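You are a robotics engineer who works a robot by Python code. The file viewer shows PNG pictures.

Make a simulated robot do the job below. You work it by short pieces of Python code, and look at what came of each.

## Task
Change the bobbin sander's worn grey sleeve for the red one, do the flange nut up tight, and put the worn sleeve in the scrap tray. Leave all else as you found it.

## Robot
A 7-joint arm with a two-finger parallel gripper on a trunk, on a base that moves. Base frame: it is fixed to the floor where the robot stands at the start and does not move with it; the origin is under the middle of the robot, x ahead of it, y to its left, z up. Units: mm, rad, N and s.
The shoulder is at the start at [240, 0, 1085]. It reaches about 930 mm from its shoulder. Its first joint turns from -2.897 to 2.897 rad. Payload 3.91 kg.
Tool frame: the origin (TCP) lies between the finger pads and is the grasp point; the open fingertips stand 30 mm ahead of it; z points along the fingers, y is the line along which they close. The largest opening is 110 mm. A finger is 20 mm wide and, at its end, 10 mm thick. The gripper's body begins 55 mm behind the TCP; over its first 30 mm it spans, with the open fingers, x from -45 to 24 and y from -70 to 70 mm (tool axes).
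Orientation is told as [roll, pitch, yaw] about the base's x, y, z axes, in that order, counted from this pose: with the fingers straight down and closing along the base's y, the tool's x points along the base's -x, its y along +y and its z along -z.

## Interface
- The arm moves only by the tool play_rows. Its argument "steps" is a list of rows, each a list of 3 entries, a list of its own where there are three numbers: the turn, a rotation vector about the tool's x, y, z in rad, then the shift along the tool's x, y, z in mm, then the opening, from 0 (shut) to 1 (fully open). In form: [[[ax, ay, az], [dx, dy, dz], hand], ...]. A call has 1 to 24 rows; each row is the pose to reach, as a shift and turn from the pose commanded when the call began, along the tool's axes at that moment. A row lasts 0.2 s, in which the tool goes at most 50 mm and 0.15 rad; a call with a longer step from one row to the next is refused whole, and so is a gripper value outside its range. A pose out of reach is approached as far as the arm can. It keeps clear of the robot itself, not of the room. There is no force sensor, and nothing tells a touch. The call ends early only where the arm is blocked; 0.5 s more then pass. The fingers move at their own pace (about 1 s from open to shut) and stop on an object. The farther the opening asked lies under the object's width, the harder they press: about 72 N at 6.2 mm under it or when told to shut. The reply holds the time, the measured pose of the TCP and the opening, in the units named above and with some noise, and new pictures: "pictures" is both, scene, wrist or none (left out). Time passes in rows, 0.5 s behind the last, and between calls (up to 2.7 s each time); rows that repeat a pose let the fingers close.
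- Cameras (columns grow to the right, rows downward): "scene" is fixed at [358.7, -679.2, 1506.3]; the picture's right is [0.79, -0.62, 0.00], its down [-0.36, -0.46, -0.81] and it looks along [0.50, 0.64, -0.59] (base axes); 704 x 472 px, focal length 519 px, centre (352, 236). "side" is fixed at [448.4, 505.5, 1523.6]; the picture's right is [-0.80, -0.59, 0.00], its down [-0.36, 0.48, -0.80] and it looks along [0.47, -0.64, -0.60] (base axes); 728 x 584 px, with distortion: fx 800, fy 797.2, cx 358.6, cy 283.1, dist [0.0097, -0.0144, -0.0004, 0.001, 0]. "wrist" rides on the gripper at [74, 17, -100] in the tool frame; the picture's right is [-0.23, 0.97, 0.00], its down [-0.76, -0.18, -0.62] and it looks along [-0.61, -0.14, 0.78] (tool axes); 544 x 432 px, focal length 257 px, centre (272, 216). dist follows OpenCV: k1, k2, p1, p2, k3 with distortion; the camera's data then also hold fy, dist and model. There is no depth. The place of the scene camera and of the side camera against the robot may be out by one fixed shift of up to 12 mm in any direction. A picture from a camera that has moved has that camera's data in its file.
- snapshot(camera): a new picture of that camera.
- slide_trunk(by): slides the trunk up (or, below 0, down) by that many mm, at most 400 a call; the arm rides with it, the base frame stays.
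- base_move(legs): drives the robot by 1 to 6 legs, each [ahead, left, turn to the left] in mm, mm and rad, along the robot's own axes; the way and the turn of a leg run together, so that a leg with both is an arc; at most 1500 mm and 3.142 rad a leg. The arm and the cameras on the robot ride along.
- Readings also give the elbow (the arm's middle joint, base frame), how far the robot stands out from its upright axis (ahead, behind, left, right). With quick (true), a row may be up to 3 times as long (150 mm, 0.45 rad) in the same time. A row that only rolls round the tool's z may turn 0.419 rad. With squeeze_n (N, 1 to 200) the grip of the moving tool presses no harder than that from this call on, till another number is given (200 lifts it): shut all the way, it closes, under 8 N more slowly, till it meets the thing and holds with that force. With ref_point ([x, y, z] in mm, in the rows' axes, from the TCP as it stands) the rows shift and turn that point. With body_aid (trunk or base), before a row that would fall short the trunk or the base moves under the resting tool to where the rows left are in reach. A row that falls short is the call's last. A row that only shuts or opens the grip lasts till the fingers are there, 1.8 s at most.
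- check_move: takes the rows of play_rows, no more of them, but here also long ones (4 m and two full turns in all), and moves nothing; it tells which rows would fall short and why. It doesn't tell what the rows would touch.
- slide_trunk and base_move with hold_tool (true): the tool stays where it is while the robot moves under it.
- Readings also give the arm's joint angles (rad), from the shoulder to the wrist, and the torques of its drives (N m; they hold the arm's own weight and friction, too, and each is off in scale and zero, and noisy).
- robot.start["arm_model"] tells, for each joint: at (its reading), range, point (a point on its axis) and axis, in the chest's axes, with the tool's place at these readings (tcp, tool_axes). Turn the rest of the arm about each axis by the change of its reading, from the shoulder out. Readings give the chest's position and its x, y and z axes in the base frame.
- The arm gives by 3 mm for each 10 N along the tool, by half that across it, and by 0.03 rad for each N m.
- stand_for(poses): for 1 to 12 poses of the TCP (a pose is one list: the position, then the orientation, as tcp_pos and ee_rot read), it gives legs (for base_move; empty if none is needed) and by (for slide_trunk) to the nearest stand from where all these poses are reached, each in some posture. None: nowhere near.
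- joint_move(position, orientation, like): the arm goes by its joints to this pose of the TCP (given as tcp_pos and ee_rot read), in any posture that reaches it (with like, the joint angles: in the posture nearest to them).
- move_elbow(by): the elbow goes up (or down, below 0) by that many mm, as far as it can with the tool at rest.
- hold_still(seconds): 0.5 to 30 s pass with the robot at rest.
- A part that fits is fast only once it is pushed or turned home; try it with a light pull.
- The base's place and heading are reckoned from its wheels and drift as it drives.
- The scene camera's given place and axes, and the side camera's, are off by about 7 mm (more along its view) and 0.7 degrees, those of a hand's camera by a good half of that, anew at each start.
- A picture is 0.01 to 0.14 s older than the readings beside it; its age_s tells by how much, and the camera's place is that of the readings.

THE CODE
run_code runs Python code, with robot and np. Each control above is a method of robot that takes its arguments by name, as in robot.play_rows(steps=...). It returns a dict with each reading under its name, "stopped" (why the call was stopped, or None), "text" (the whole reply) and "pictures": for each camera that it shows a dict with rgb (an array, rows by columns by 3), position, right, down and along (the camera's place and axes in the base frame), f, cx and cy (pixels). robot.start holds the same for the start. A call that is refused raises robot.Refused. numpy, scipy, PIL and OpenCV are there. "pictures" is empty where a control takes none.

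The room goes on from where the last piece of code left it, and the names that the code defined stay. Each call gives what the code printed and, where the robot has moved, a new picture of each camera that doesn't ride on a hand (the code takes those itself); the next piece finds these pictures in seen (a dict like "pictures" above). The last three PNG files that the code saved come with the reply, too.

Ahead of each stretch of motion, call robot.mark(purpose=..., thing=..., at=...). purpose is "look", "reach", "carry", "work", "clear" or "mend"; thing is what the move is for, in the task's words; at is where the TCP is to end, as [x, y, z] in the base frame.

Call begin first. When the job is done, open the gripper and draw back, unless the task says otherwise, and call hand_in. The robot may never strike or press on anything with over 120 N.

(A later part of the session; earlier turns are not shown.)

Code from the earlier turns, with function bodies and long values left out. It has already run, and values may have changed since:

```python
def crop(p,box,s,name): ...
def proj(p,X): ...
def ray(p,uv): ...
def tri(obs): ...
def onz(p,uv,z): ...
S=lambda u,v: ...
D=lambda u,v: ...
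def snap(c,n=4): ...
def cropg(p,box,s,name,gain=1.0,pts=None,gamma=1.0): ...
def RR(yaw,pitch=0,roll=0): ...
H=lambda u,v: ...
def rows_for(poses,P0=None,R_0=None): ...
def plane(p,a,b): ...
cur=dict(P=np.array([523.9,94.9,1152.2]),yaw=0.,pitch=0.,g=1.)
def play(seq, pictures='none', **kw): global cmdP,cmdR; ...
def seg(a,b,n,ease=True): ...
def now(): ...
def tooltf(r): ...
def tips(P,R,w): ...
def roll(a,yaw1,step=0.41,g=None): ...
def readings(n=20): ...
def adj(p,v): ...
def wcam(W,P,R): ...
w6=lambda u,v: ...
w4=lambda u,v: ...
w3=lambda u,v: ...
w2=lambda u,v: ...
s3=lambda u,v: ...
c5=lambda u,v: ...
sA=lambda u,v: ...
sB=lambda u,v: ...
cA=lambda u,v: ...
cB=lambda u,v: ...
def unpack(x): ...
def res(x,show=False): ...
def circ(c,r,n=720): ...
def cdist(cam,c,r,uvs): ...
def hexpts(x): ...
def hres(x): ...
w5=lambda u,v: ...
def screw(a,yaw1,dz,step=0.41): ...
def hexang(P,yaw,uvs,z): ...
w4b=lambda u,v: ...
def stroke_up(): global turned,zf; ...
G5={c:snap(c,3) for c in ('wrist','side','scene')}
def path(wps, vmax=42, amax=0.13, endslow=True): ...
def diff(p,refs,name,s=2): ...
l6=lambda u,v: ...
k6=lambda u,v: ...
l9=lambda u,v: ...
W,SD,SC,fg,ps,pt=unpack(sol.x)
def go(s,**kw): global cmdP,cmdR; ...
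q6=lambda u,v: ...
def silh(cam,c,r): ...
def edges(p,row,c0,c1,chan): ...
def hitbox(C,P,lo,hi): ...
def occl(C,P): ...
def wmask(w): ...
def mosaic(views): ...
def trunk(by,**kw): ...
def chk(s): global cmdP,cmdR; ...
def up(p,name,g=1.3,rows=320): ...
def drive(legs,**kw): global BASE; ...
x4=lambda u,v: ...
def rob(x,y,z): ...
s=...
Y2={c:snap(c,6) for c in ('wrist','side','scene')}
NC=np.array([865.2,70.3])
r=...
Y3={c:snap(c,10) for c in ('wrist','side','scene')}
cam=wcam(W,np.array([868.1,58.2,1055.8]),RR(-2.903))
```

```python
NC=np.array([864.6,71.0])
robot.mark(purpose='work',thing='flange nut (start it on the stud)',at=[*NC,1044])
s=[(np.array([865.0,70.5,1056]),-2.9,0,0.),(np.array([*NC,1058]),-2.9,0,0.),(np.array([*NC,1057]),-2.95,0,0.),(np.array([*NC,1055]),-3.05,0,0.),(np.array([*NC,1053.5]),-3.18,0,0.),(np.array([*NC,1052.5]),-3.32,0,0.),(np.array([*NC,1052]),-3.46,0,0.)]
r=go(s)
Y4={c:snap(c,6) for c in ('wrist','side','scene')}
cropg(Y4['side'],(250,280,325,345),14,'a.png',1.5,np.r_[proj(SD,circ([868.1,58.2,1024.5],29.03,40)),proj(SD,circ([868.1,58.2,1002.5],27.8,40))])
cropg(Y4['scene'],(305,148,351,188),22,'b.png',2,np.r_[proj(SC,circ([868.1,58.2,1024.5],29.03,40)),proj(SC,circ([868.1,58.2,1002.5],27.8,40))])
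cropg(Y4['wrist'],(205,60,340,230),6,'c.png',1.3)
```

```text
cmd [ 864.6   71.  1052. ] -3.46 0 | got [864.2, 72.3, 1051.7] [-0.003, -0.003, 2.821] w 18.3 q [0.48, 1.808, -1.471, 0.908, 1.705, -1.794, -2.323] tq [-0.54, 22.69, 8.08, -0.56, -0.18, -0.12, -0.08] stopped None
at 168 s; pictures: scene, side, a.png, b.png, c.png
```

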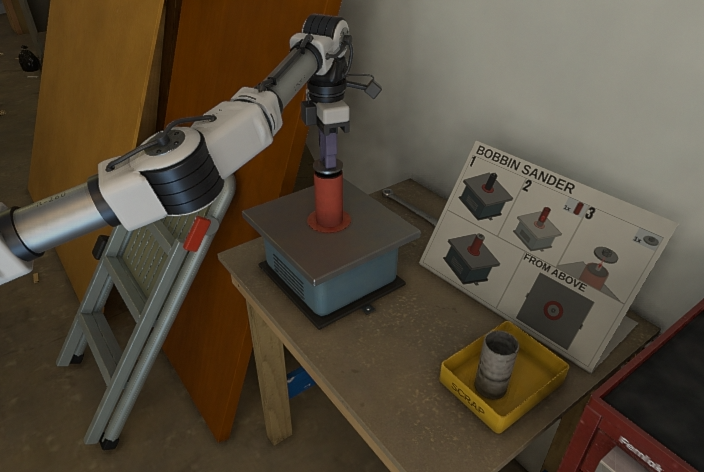

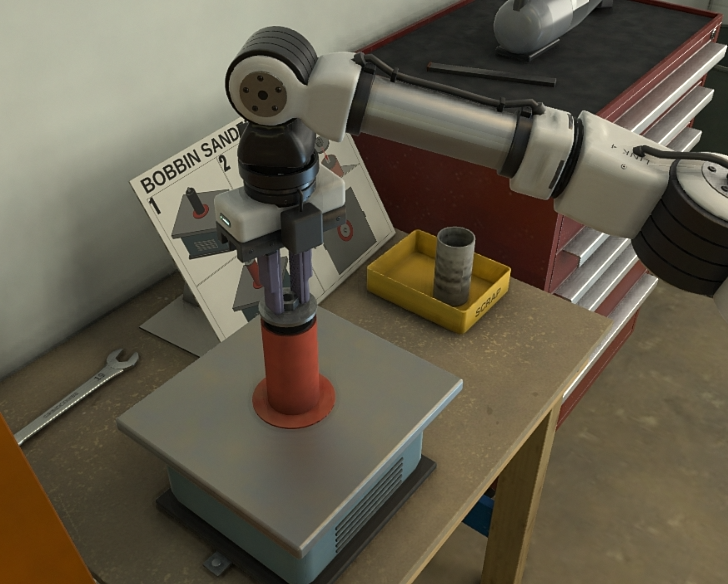

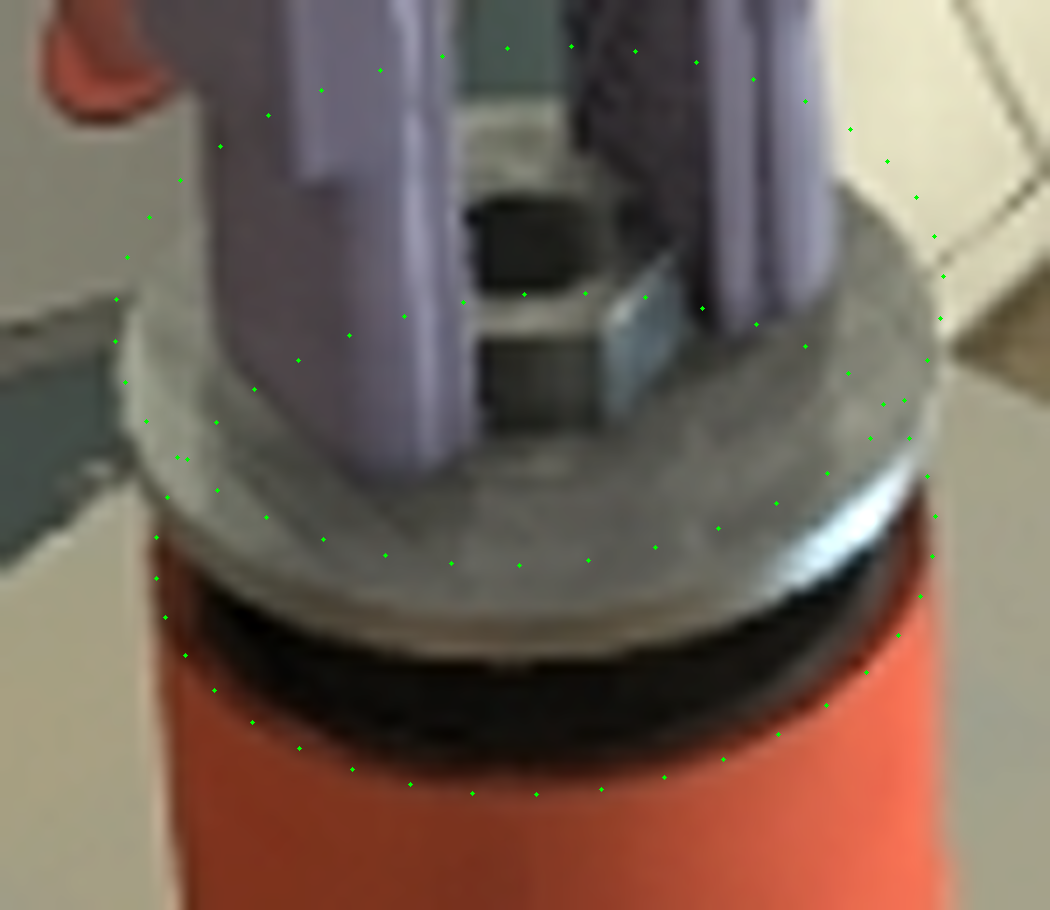

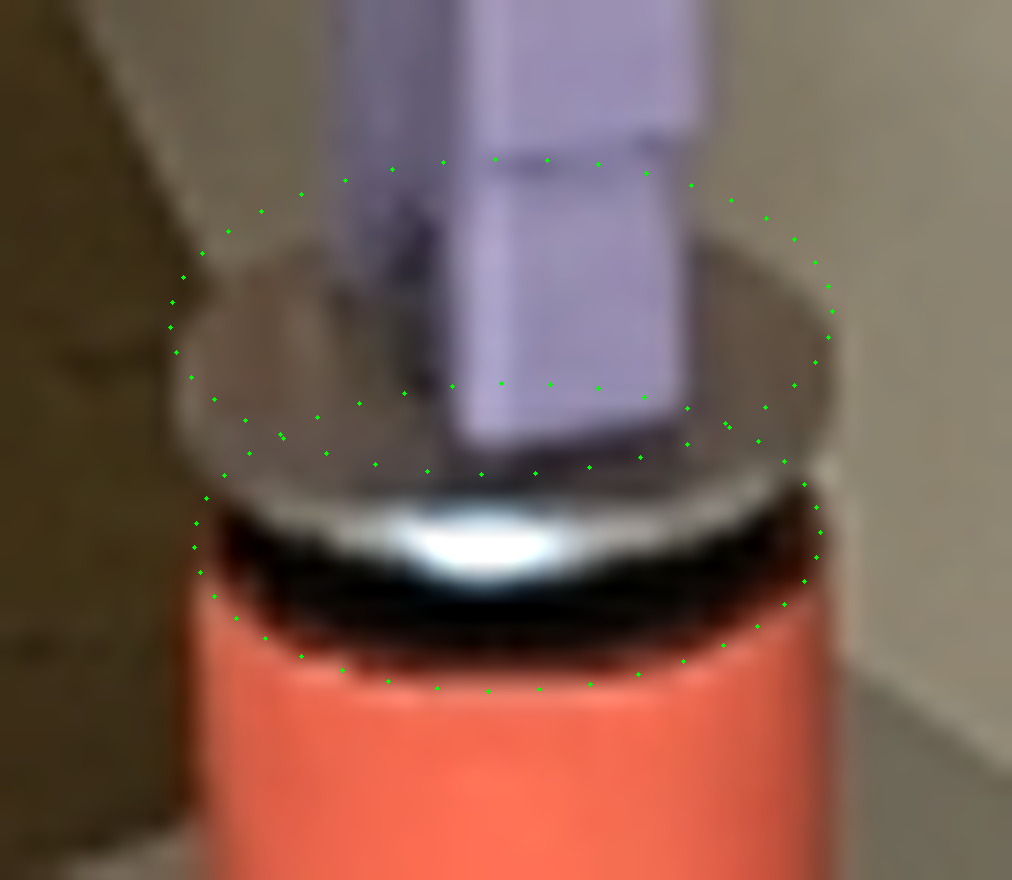

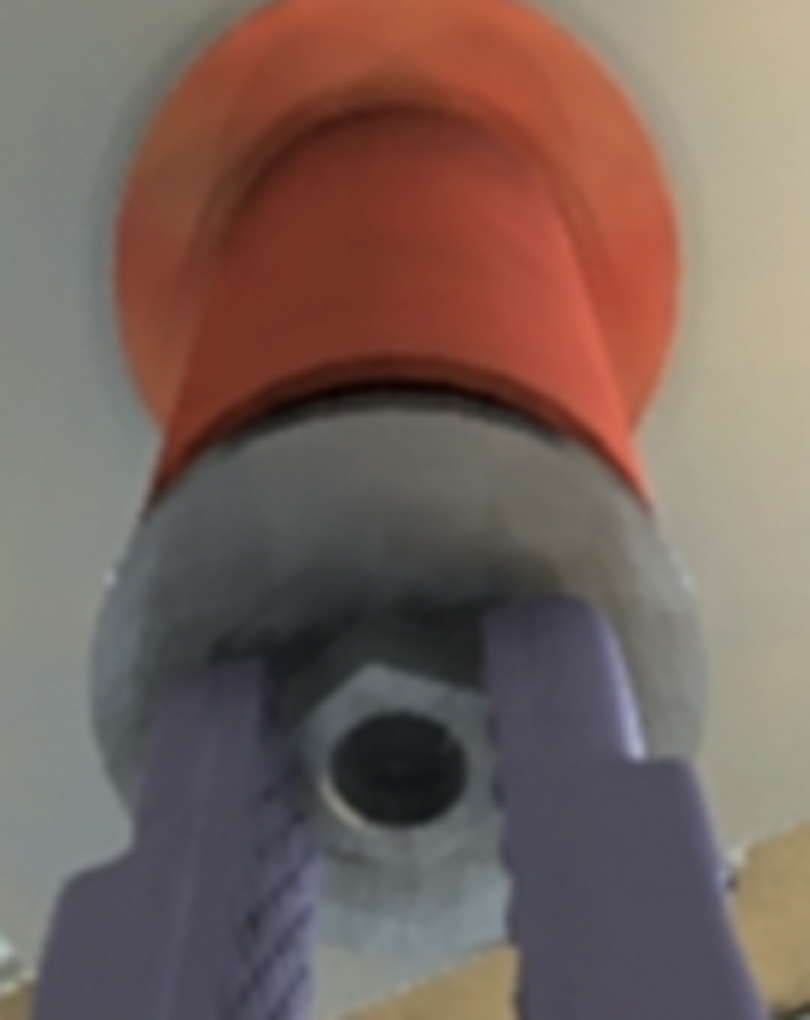

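```python
robot.mark(purpose='work',thing='flange nut (screw it on)',at=[*NC,1042])
s=[(np.array([*NC,z]),y,0,0.) for z,y in ((1049,-3.55),(1046,-3.66),(1043.5,-3.8))]
s+=screw(s[-1],-8.68,-1.4,0.38)
r=go(s); print(r['text'])
Y5={c:snap(c,4) for c in ('wrist','side','scene')}
def flange_pic(Y,z,name): cropg(Y['side'],(250,280,325,345),12,name,1.5,np.r_[proj(SD,circ([868.1,58.2,z],29.03,40)),proj(SD,circ([868.1,58.2,1002.5],27.8,40))])
flange_pic(Y5,1013,'a.png'); flange_pic(G5,1011.7,'b.png')
cropg(Y5['wrist'],(205,60,340,230),6,'c.png',1.3)
```

```text
cmd [ 864.6   71.  1042.1] -8.68 0 | got [863.9, 72.3, 1046.4] [-0.002, 0.001, -2.399] w 18.3 q [0.48, 1.93, -1.742, 0.923, 1.962, -1.656, 2.869] tq [0.62, 19.38, 5.49, -2.34, -0.34, 0.04, 0.12] stopped None
t: 171.7
tcp_pos: [863.9, 72.3, 1046.4]
ee_rot: [-0.002, 0.001, -2.399]
gripper_width: 18.3
joint angles: [0.48, 1.93, -1.742, 0.923, 1.962, -1.656, 2.869]
joint torques: [0.62, 19.38, 5.49, -2.34, -0.34, 0.04, 0.12]
elbow: [532.4, -59.4, 1203.9]
joints allow a turn about the tool's z of: [0.175, -5.76]
trunk travel left (down, up): [-600.0, 82.0]
robot x, y, heading: [-30.8, 38.7, 0.045]
stands out: [988.0, 340.0, 340.0, 340.0]
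chest position: [110.1, 46.4, 1085.2]
chest axes: [[0.9991, 0.0417, 0.0006], [-0.0417, 0.9991, 0.0], [-0.0006, 0.0, 1.0]]
at 172 s; pictures: scene, side, a.png, b.png, c.png
```

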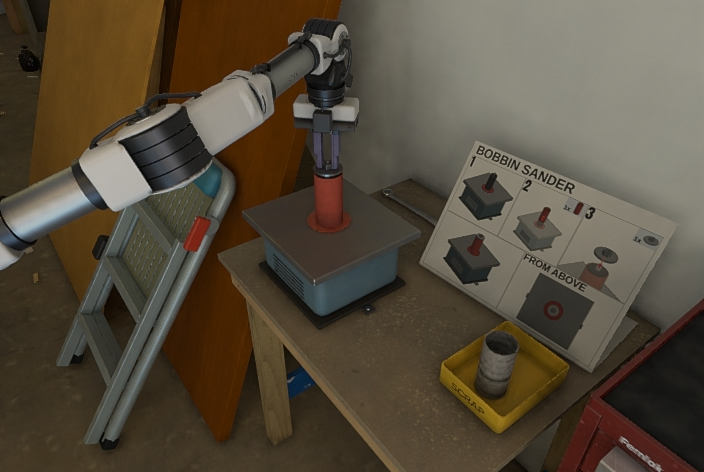

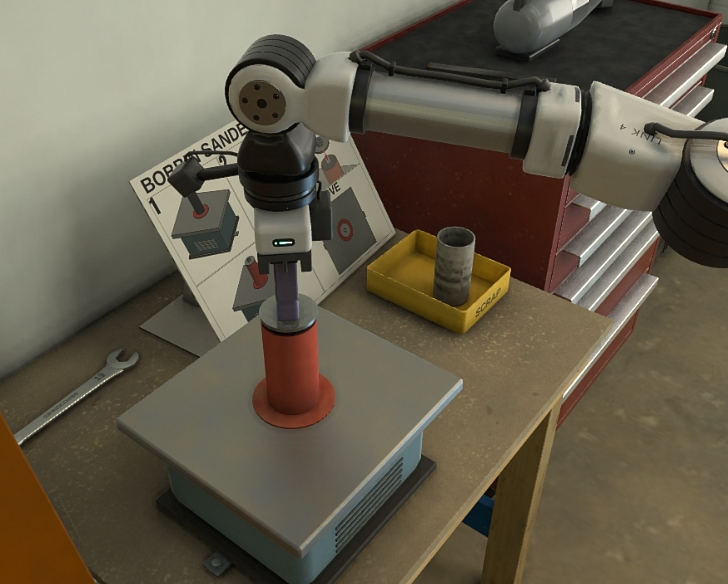

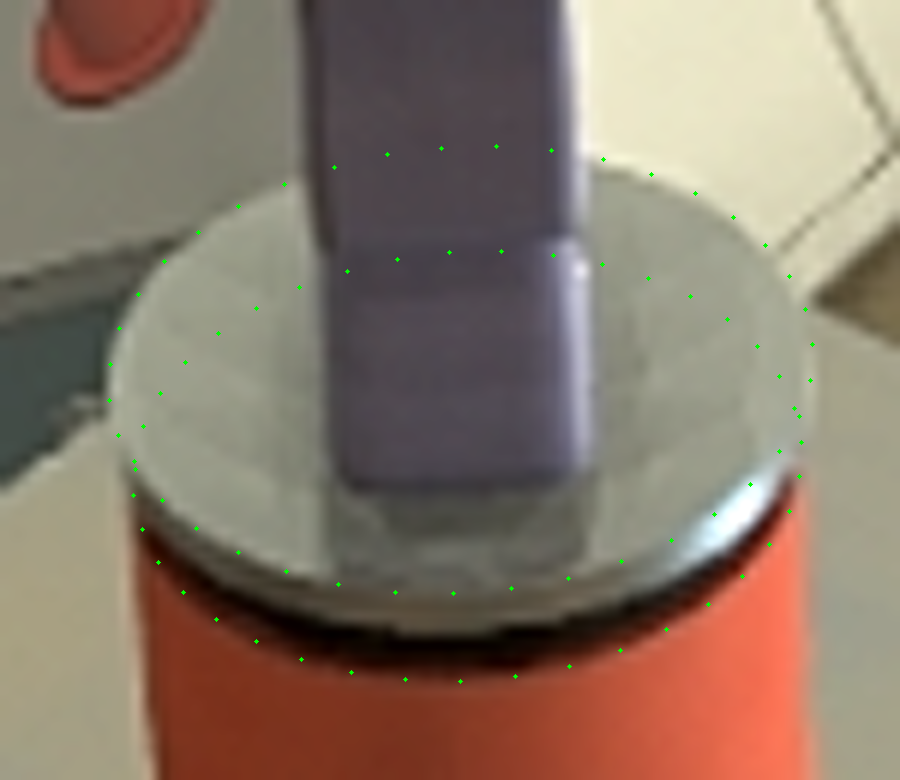

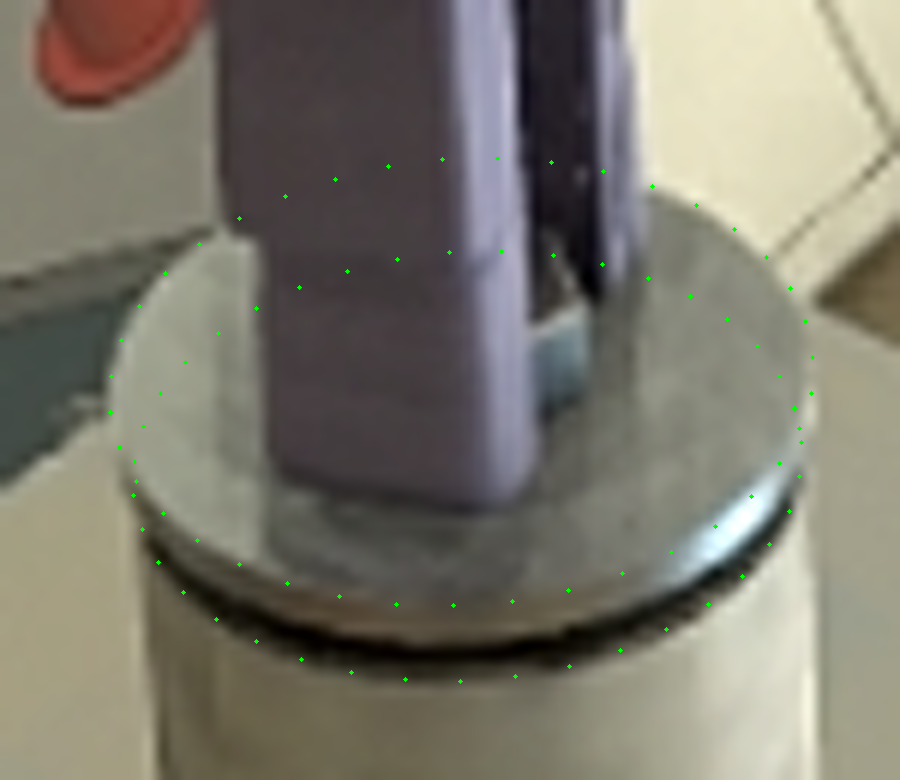

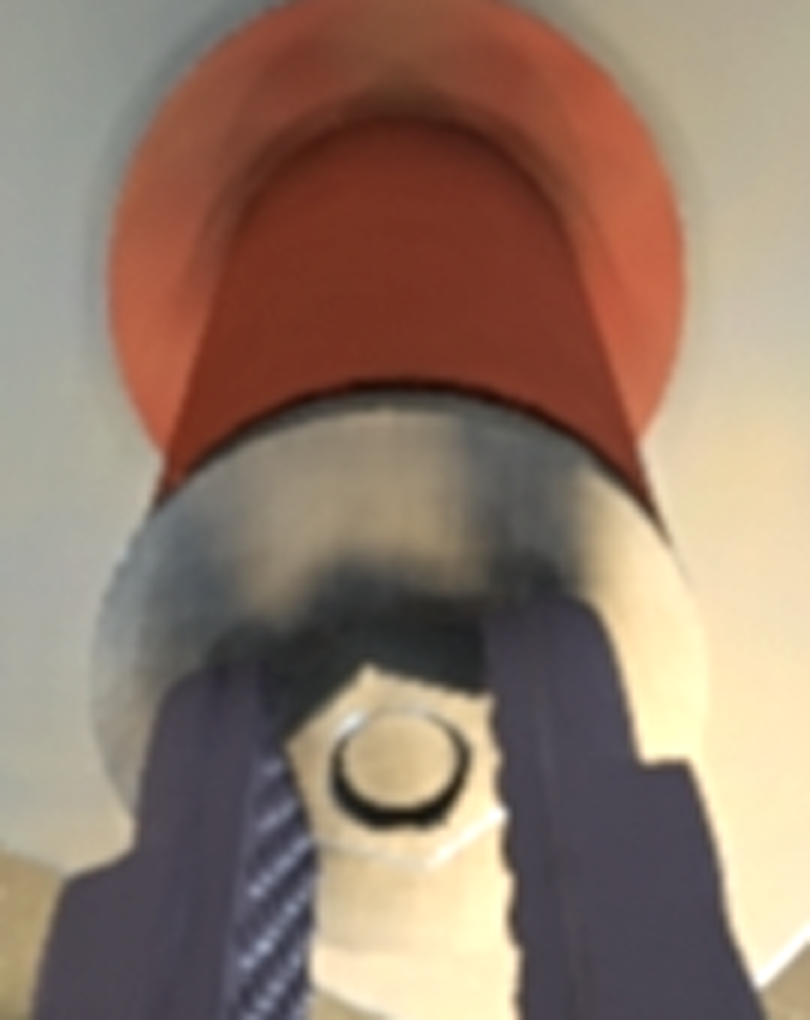

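```python
zf=1012.9; YB=-8.68; NC=np.array([864.5,71.2])
def stroke_dn():
    global zf
    robot.mark(purpose='reach',thing='flange nut',at=[*NC,zf+31.3])
    P1=np.array([*NC,zf+31.3]); ya=YB+5*np.pi/3
    s=[(cur['P'],cur['yaw'],0,0.28)]
    s+=screw(s[-1],ya,P1[2]-cur['P'][2]); s=s[:1]+[(np.array([*NC,P[2]]),y,p,g) for P,y,p,g in s[1:]]
    s+=[(P1,ya,0,0.28),(P1,ya,0,0.0)]
    r=play(s)
    if r['stopped'] or not 17<r['gripper_width']<19.5: return None
    robot.mark(purpose='work',thing='flange nut (screw it on)',at=[*NC,zf+29.8])
    r=play(screw(now(),YB,-1.46-0.5))
    zf-=1.46
    return r
r=stroke_dn()
Y6={c:snap(c,4) for c in ('wrist','side')}
flange_pic(Y6,zf,'a.png'); cropg(Y6['wrist'],(205,60,340,230),5,'c.png',1.1); print(zf)
```

```text
cmd [ 864.5   71.2 1044.2] -3.444 0 | got [866.0, 71.8, 1044.4] [0.0, -0.003, 2.84] w 18.4 q [0.483, 1.805, -1.487, 0.918, 1.712, -1.778, -2.34] tq [-0.42, 22.82, 7.63, -0.64, 0.17, -0.04, -0.08] stopped None
cmd [ 864.5   71.2 1042.2] -8.68 0 | got [865.4, 71.8, 1043.5] [-0.003, 0.005, -2.4] w 18.4 q [0.487, 1.92, -1.723, 0.932, 1.944, -1.655, 2.876] tq [1.58, 19.98, 5.69, -1.65, -0.01, -0.54, 0.07] stopped None
1011.4399999999999
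at 180 s; pictures: scene, side, a.png, c.png
```

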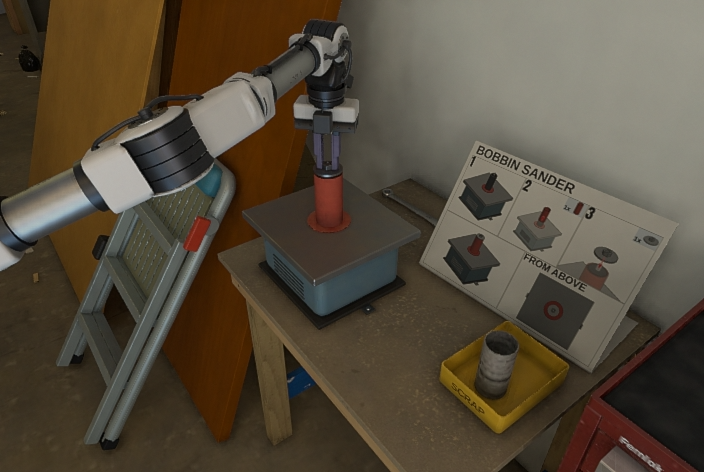

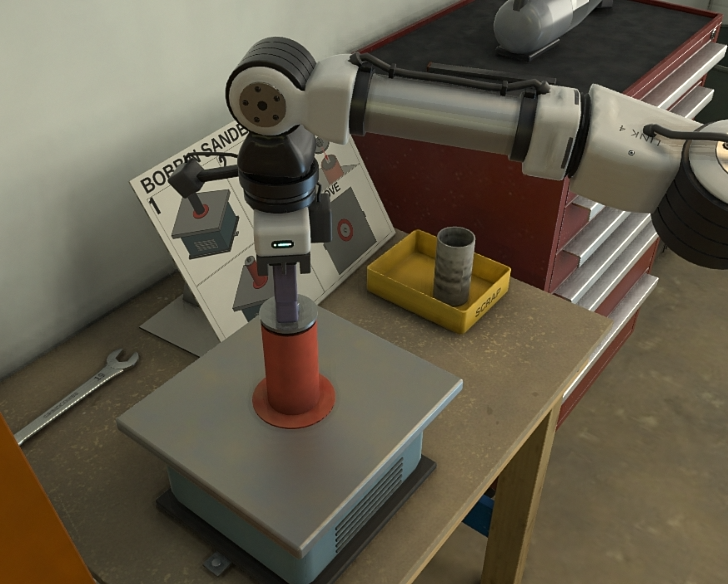

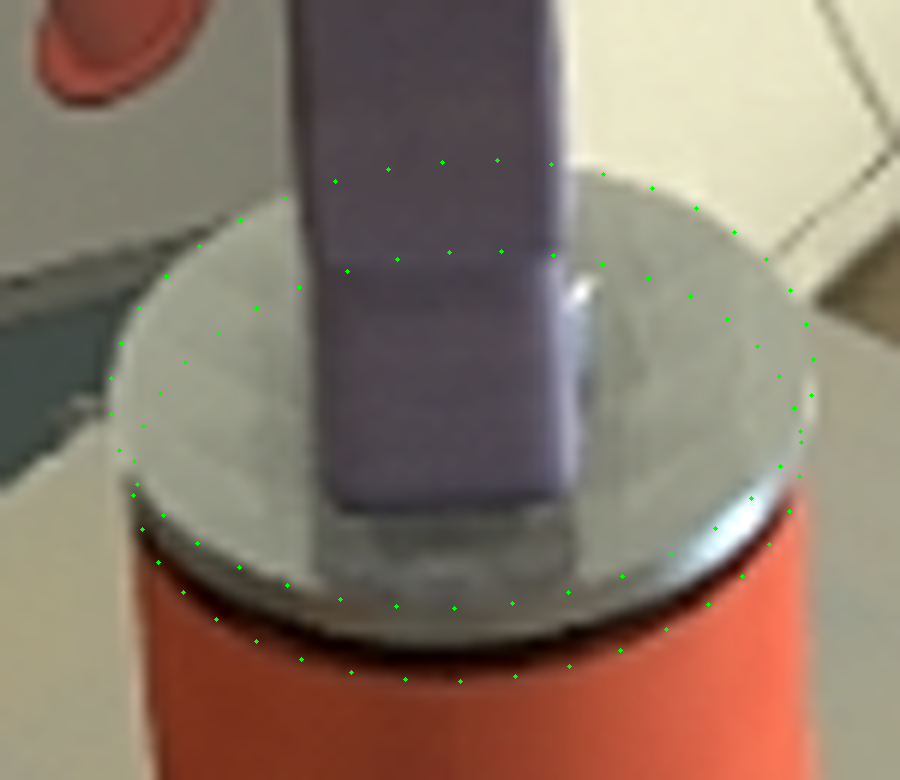

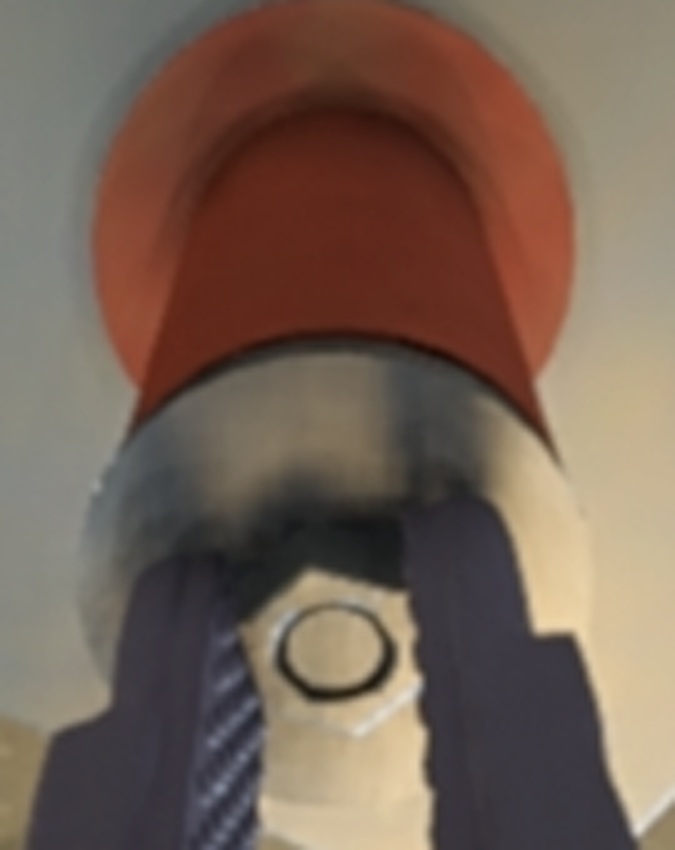

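```python
NC=np.array([863.9,71.1])
for k in range(2):
    r=stroke_dn()
    if r is None or r['stopped'] or abs(r['joint torques'][6])>0.4 or r['gripper_width']>19: break
Y7={c:snap(c,4) for c in ('wrist','side')}
flange_pic(Y7,zf,'a.png'); cropg(Y7['wrist'],(205,60,340,230),5,'c.png',1.1); print(zf)
```

```text
cmd [ 863.9   71.1 1042.7] -3.444 0 | got [864.5, 72.0, 1042.4] [0.0, -0.001, 2.839] w 18.3 q [0.487, 1.787, -1.459, 0.929, 1.682, -1.791, -2.332] tq [-0.07, 22.76, 7.51, -0.79, -0.1, -0.08, 0.06] stopped None
cmd [ 863.9   71.1 1040.8] -8.68 0 | got [865.2, 72.4, 1041.6] [0.0, -0.002, -2.398] w 18.4 q [0.485, 1.915, -1.717, 0.935, 1.932, -1.662, 2.88] tq [-0.52, 22.29, 7.32, -2.32, -0.09, -0.17, 0.07] stopped None
cmd [ 863.9   71.1 1041.3] -3.444 0 | got [865.2, 72.0, 1041.9] [-0.001, -0.001, 2.84] w 18.4 q [0.49, 1.784, -1.457, 0.935, 1.679, -1.787, -2.33] tq [0.43, 22.58, 7.8, -0.05, 0.07, -0.03, -0.01] stopped None
cmd [ 863.9   71.1 1039.3] -8.68 0 | got [864.8, 72.7, 1040.6] [-0.002, 0.002, -2.403] w 18.3 q [0.485, 1.922, -1.735, 0.935, 1.95, -1.651, 2.88] tq [1.52, 21.97, 6.39, -2.9, -0.62, 0.25, 0.09] stopped None
1008.5199999999999
at 196 s; pictures: scene, side, a.png, c.png
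```

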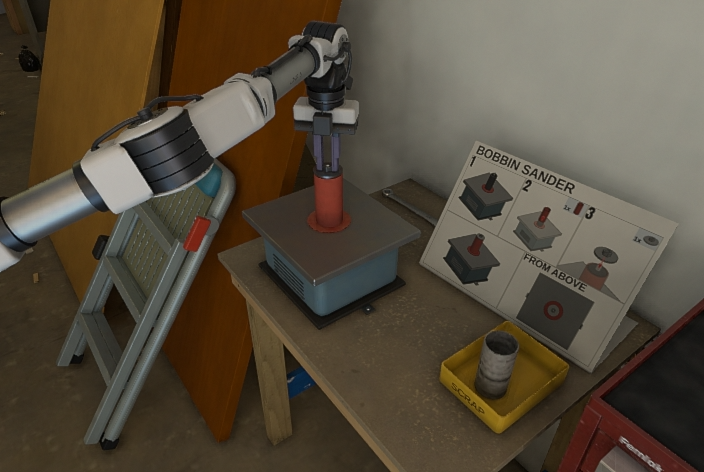

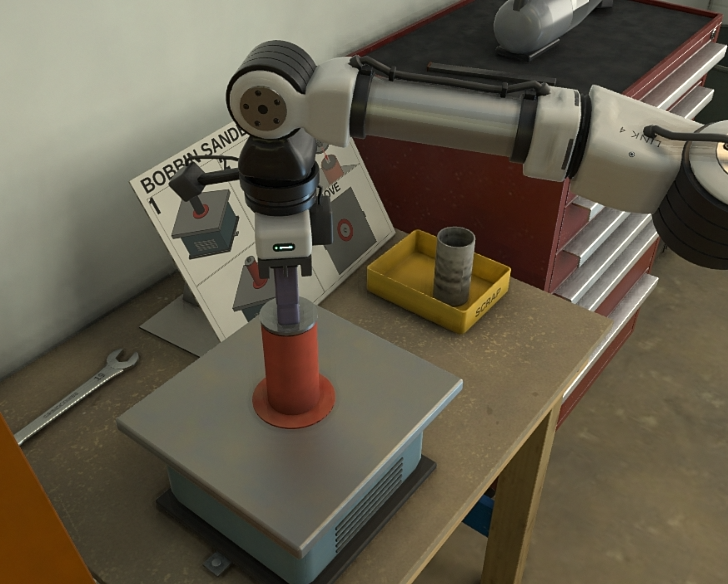

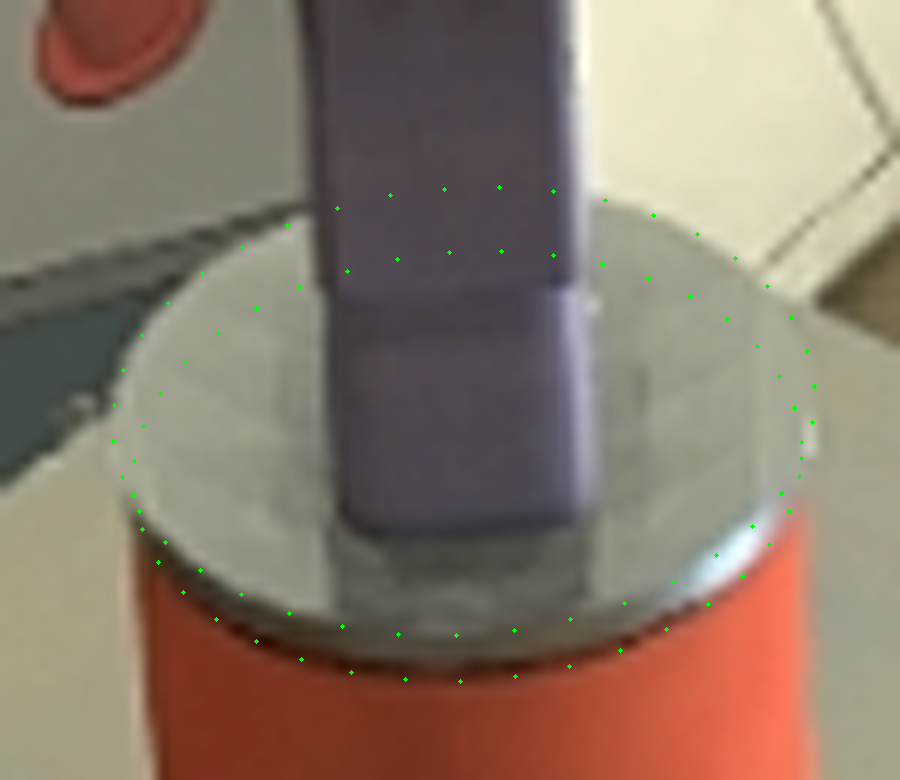

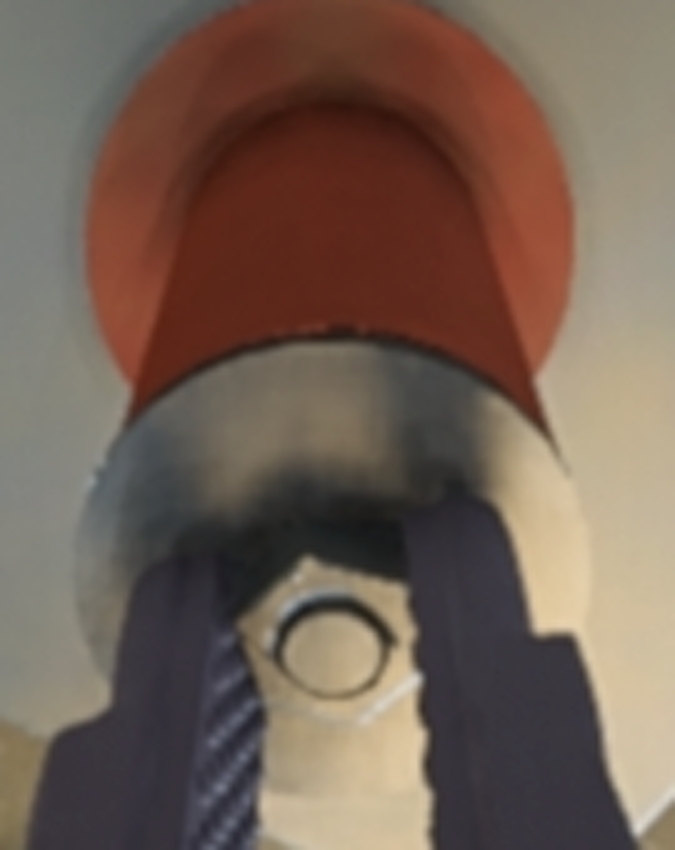

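```python
NC=np.array([864.0,71.0]); ZR=1033.4
robot.mark(purpose='reach',thing='flange nut (by its rim)',at=[*NC,ZR])
s=[(cur['P'],cur['yaw'],0,0.64)]
s+=screw(s[-1],-3.1,-1.5)
s+=[(np.array([*NC,1035]),-3.02,0,0.64),(np.array([*NC,ZR]),-2.97,0,0.62),(np.array([*NC,ZR]),-2.97,0,0.62),(np.array([*NC,ZR]),-2.97,0,0.0)]
r=go(s,squeeze_n=200)
Z0={c:snap(c,2) for c in ('wrist',)}
if 54.5<r['gripper_width']<59:
    robot.mark(purpose='work',thing='flange nut (do it up tight)',at=[*NC,ZR-1.3])
    s=screw(now(),-6.9,-1.1,0.4); s+=screw(s[-1],-8.0,-0.2,0.14)
    r=go(s)
Z1={c:snap(c,4) for c in ('wrist','side')}
flange_pic(Z1,1007.2,'a.png'); cropg(Z0['wrist'],(190,70,370,250),4,'b.png',1.1); cropg(Z1['wrist'],(190,70,370,250),4,'c.png',1.1)
```

```text
cmd [ 864.    71.  1033.4] -2.97 0 | got [864.3, 71.7, 1033.9] [0.0, 0.002, -2.966] w 56.9 q [0.496, 1.772, -1.452, 0.948, 1.667, -1.78, -2.8] tq [0.33, 22.64, 8.22, -0.51, -0.07, -0.15, -0.07] stopped None
cmd [ 864.    71.  1032.1] -8.0 0 | got [864.6, 72.5, 1032.1] [-0.002, 0.005, -1.711] w 56.9 q [0.497, 1.883, -1.682, 0.951, 1.894, -1.663, 2.204] tq [1.34, 23.23, 7.4, -3.1, -0.69, 0.25, 0.46] stopped None
at 206 s; pictures: scene, side, a.png, b.png, c.png
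```

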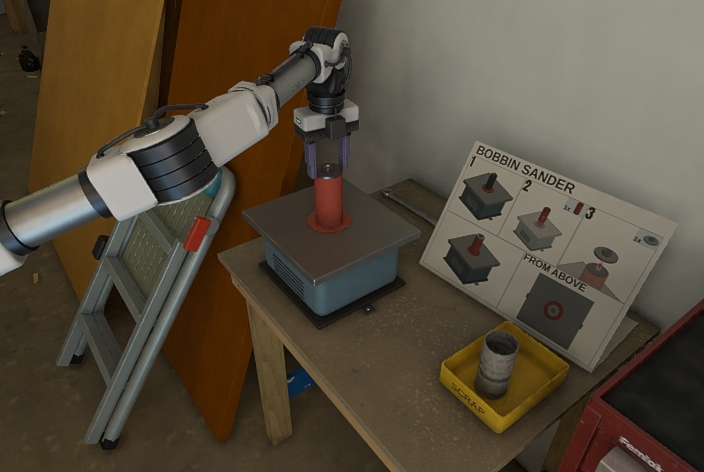

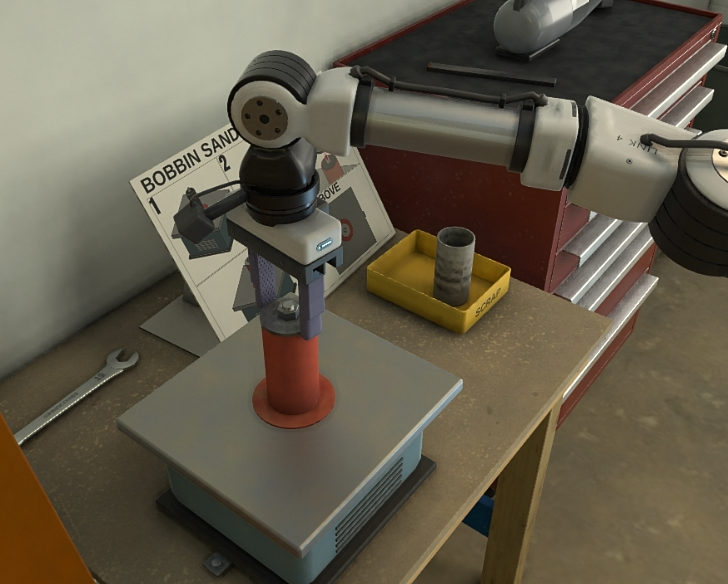

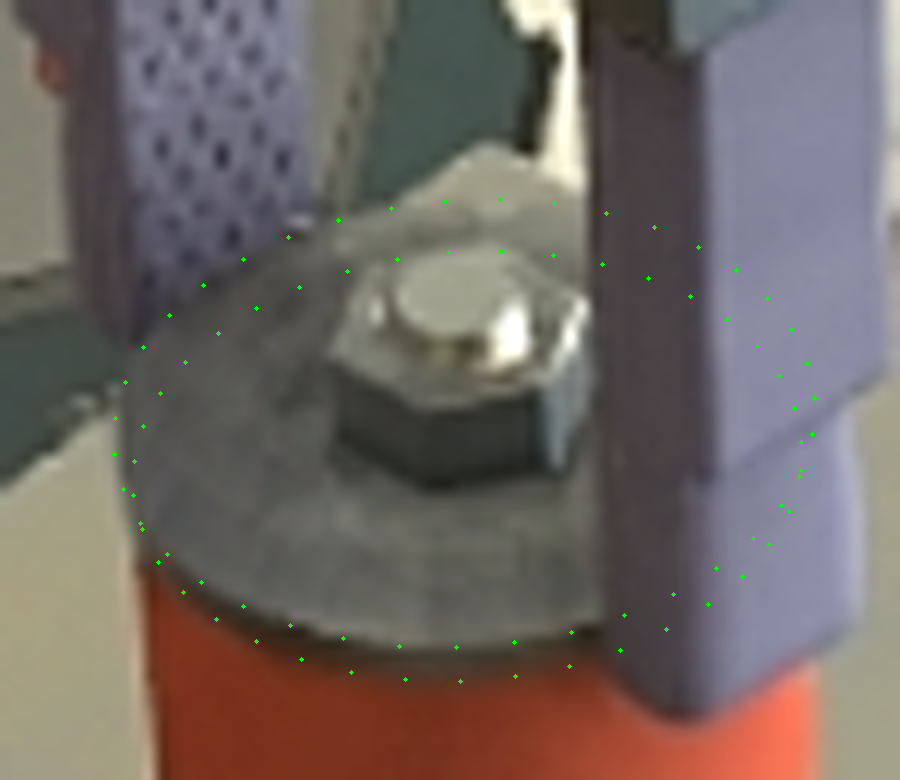

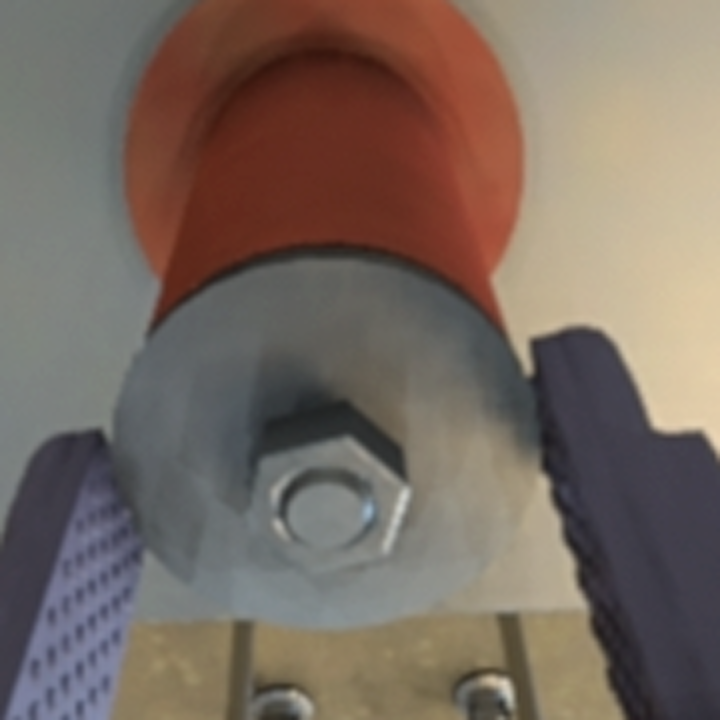

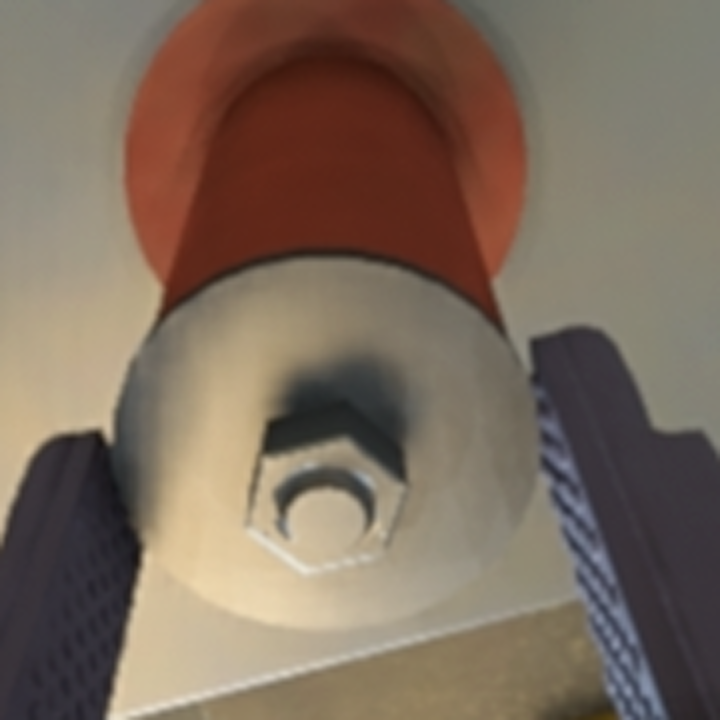

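```python
robot.mark(purpose='work',thing='flange nut (do it up tight)',at=[*NC,1032])
r=go(screw(now(),-8.45,-0.1,0.09))
Z2={c:snap(c,4) for c in ('wrist','side')}
flange_pic(Z2,1007.2,'a.png'); cropg(Z2['wrist'],(190,70,370,250),4,'c.png',1.1)
```

```text
cmd [ 864.   71. 1032.] -8.45 0 | got [863.7, 70.9, 1033.2] [-0.006, 0.001, -2.136] w 55.4 q [0.496, 1.901, -1.714, 0.949, 1.925, -1.651, 2.623] tq [0.58, 22.71, 7.11, -3.37, -0.62, 0.43, 1.48] stopped None
at 207 s; pictures: scene, side, a.png, c.png
```

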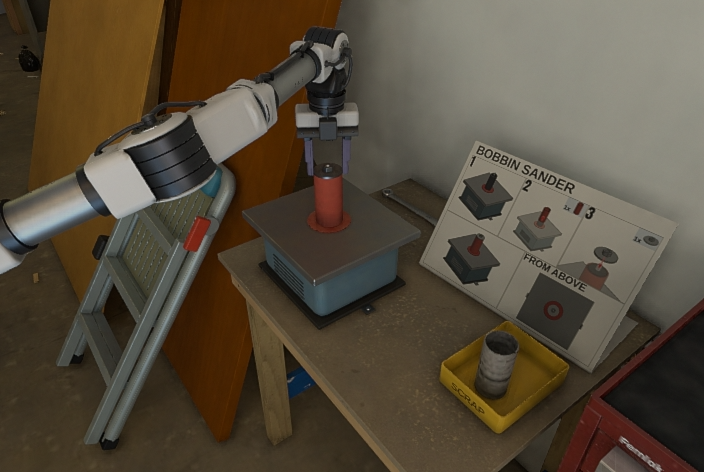

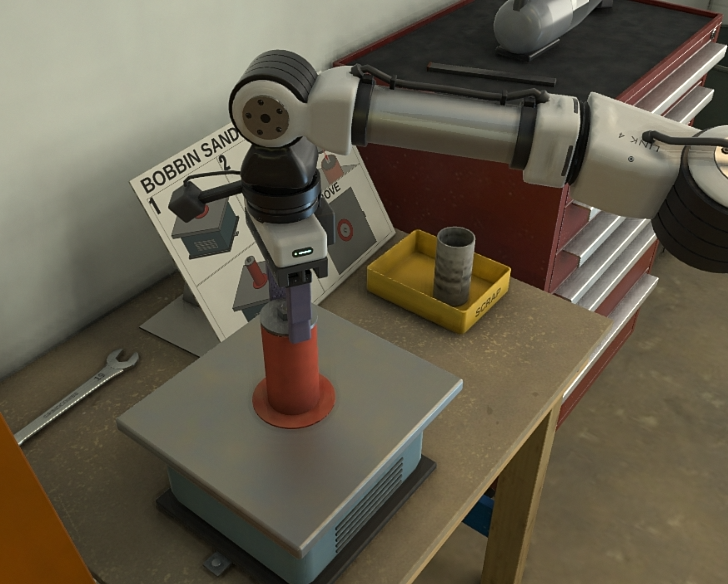

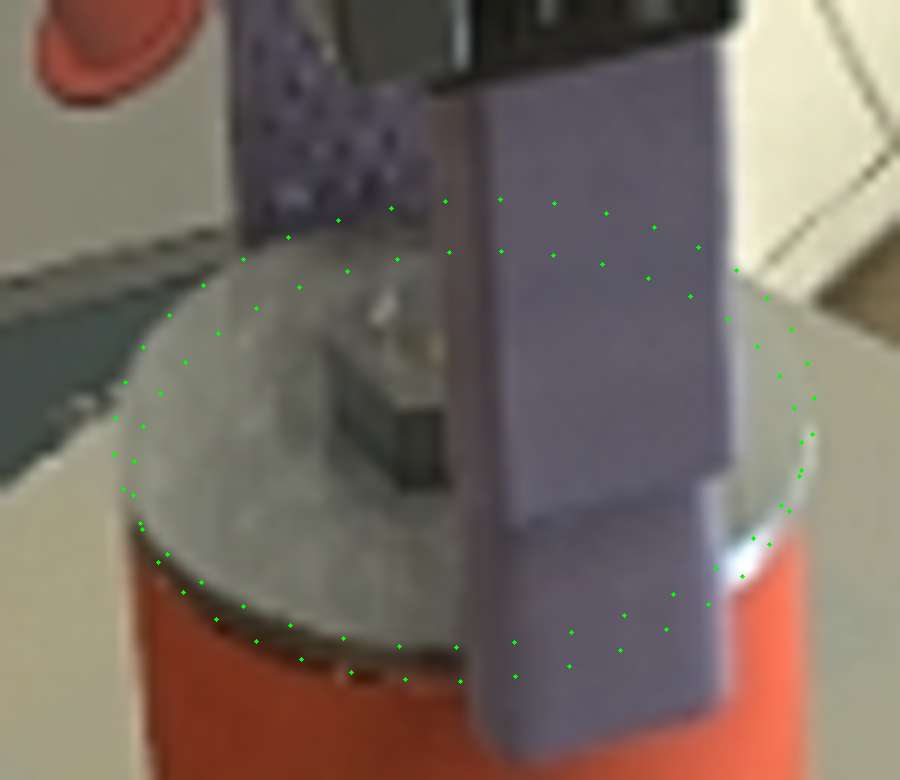

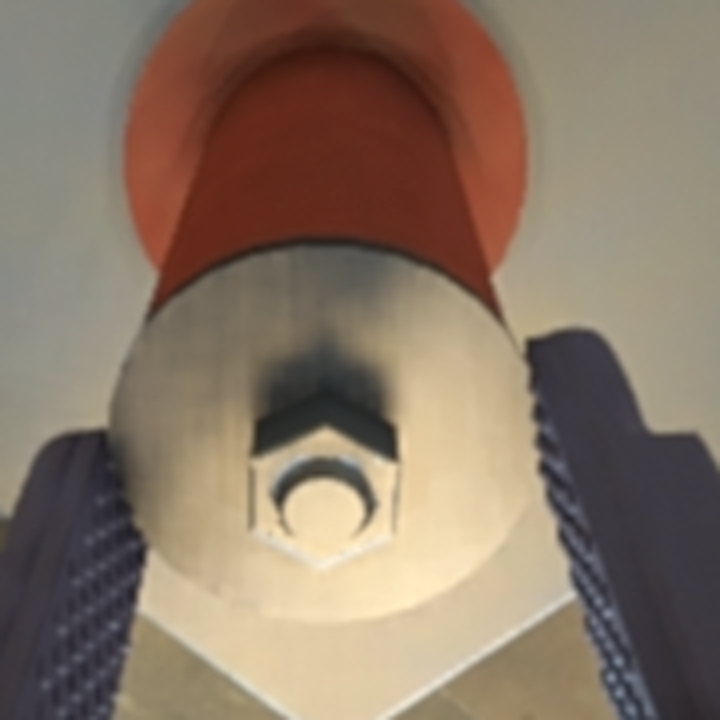

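```python
z4=lambda u,v:(190+u/4,70+v/4)
a1,_=hexang([864.3,71.5,1032.3],-1.711,[z4(262,458),z4(345,432),z4(408,485),z4(386,550),z4(305,573),z4(248,523),z4(262,458)],1017)
a2,_=hexang([864.3,71.5,1032.5],-2.136,[z4(252,460),z4(327,424),z4(398,462),z4(394,533),z4(320,570),z4(252,530),z4(252,460)],1017)
print(a1,a2)
robot.mark(purpose='work',thing='flange nut (do it up tight)',at=[*NC,1032])
r=go(screw(now(),-8.74,0,0.1))
Z3={c:snap(c,4) for c in ('wrist','side')}
flange_pic(Z3,1007.2,'a.png'); cropg(Z3['wrist'],(190,70,370,250),4,'c.png',1.1)
```

```text
-0.07112780792449393 -0.29740041732062766
cmd [ 864.   71. 1032.] -8.74 0 | got [864.4, 72.3, 1031.2] [-0.003, -0.005, -2.401] w 56.0 q [0.489, 1.901, -1.719, 0.942, 1.925, -1.651, 2.887] tq [4.39, 22.48, 6.13, -3.7, -0.55, -0.3, 2.84] stopped None
at 209 s; pictures: scene, side, a.png, c.png
```

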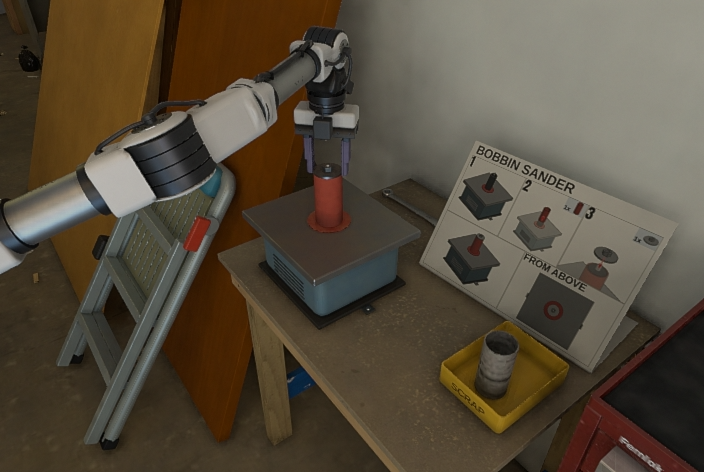

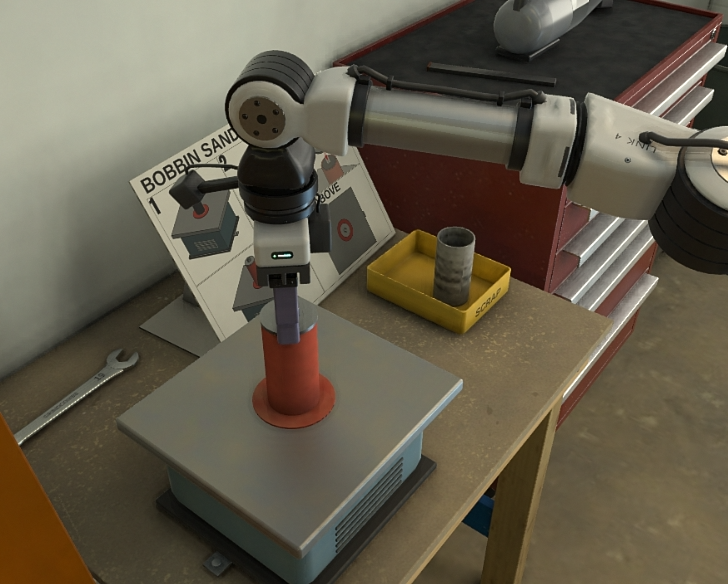

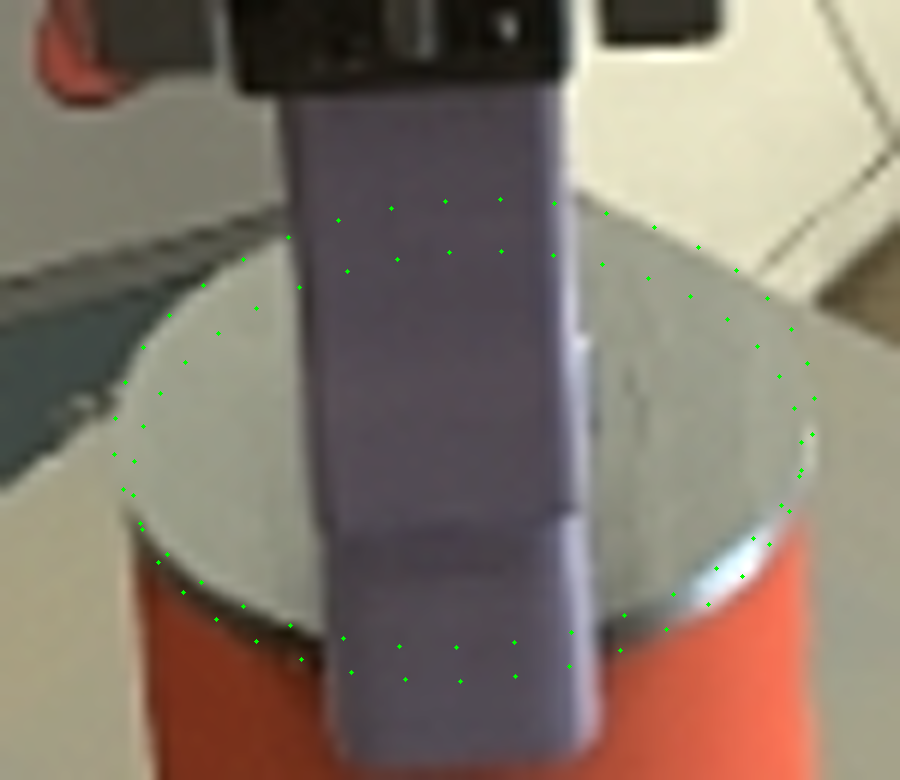

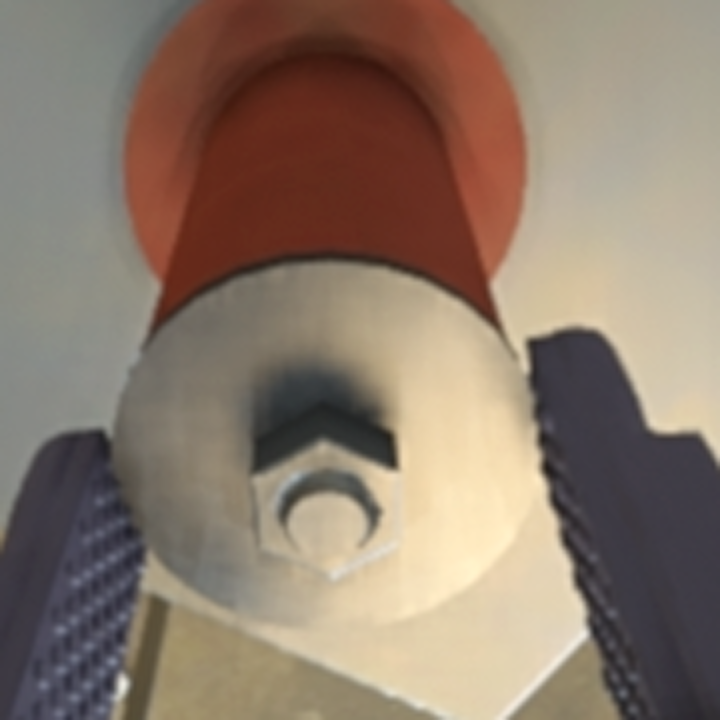

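```python
a3,_=hexang([864.3,71.5,1031.6],-2.401,[z4(253,472),z4(322,437),z4(398,470),z4(402,540),z4(333,579),z4(260,545),z4(253,472)],1017); print(a3)
robot.mark(purpose='reach',thing='flange nut (by its rim)',at=[*NC,1032.5])
P1=np.array([*NC,1032.5])
s=[(cur['P'],-8.74,0,0.62),(cur['P'],-8.6,0,0.62),(P1,-8.3,0,0.62),(P1,-8.1,0,0.62),(P1,-8.1,0,0.62),(P1,-8.1,0,0.0)]
r=go(s)
robot.mark(purpose='work',thing='flange nut (do it up tight)',at=[*NC,1032.5])
r=go(screw(now(),-8.6,0,0.1))
Z4={c:snap(c,4) for c in ('wrist','side')}
flange_pic(Z4,1007.2,'a.png'); cropg(Z4['wrist'],(190,70,370,250),4,'c.png',1.1)
```

```text
-0.48639265081177113
cmd [ 864.    71.  1032.5] -8.1 0 | got [865.3, 70.9, 1032.9] [-0.003, -0.002, -1.813] w 55.4 q [0.497, 1.874, -1.665, 0.949, 1.873, -1.676, 2.311] tq [1.04, 22.66, 7.18, -2.22, -0.59, 0.28, -0.05] stopped None
cmd [ 864.    71.  1032.5] -8.6 0 | got [864.9, 70.8, 1032.9] [-0.004, 0.001, -2.302] w 55.4 q [0.499, 1.892, -1.696, 0.955, 1.908, -1.656, 2.793] tq [2.11, 22.63, 6.8, -3.54, -0.91, 0.27, 0.96] stopped None
at 213 s; pictures: scene, side, a.png, c.png
```

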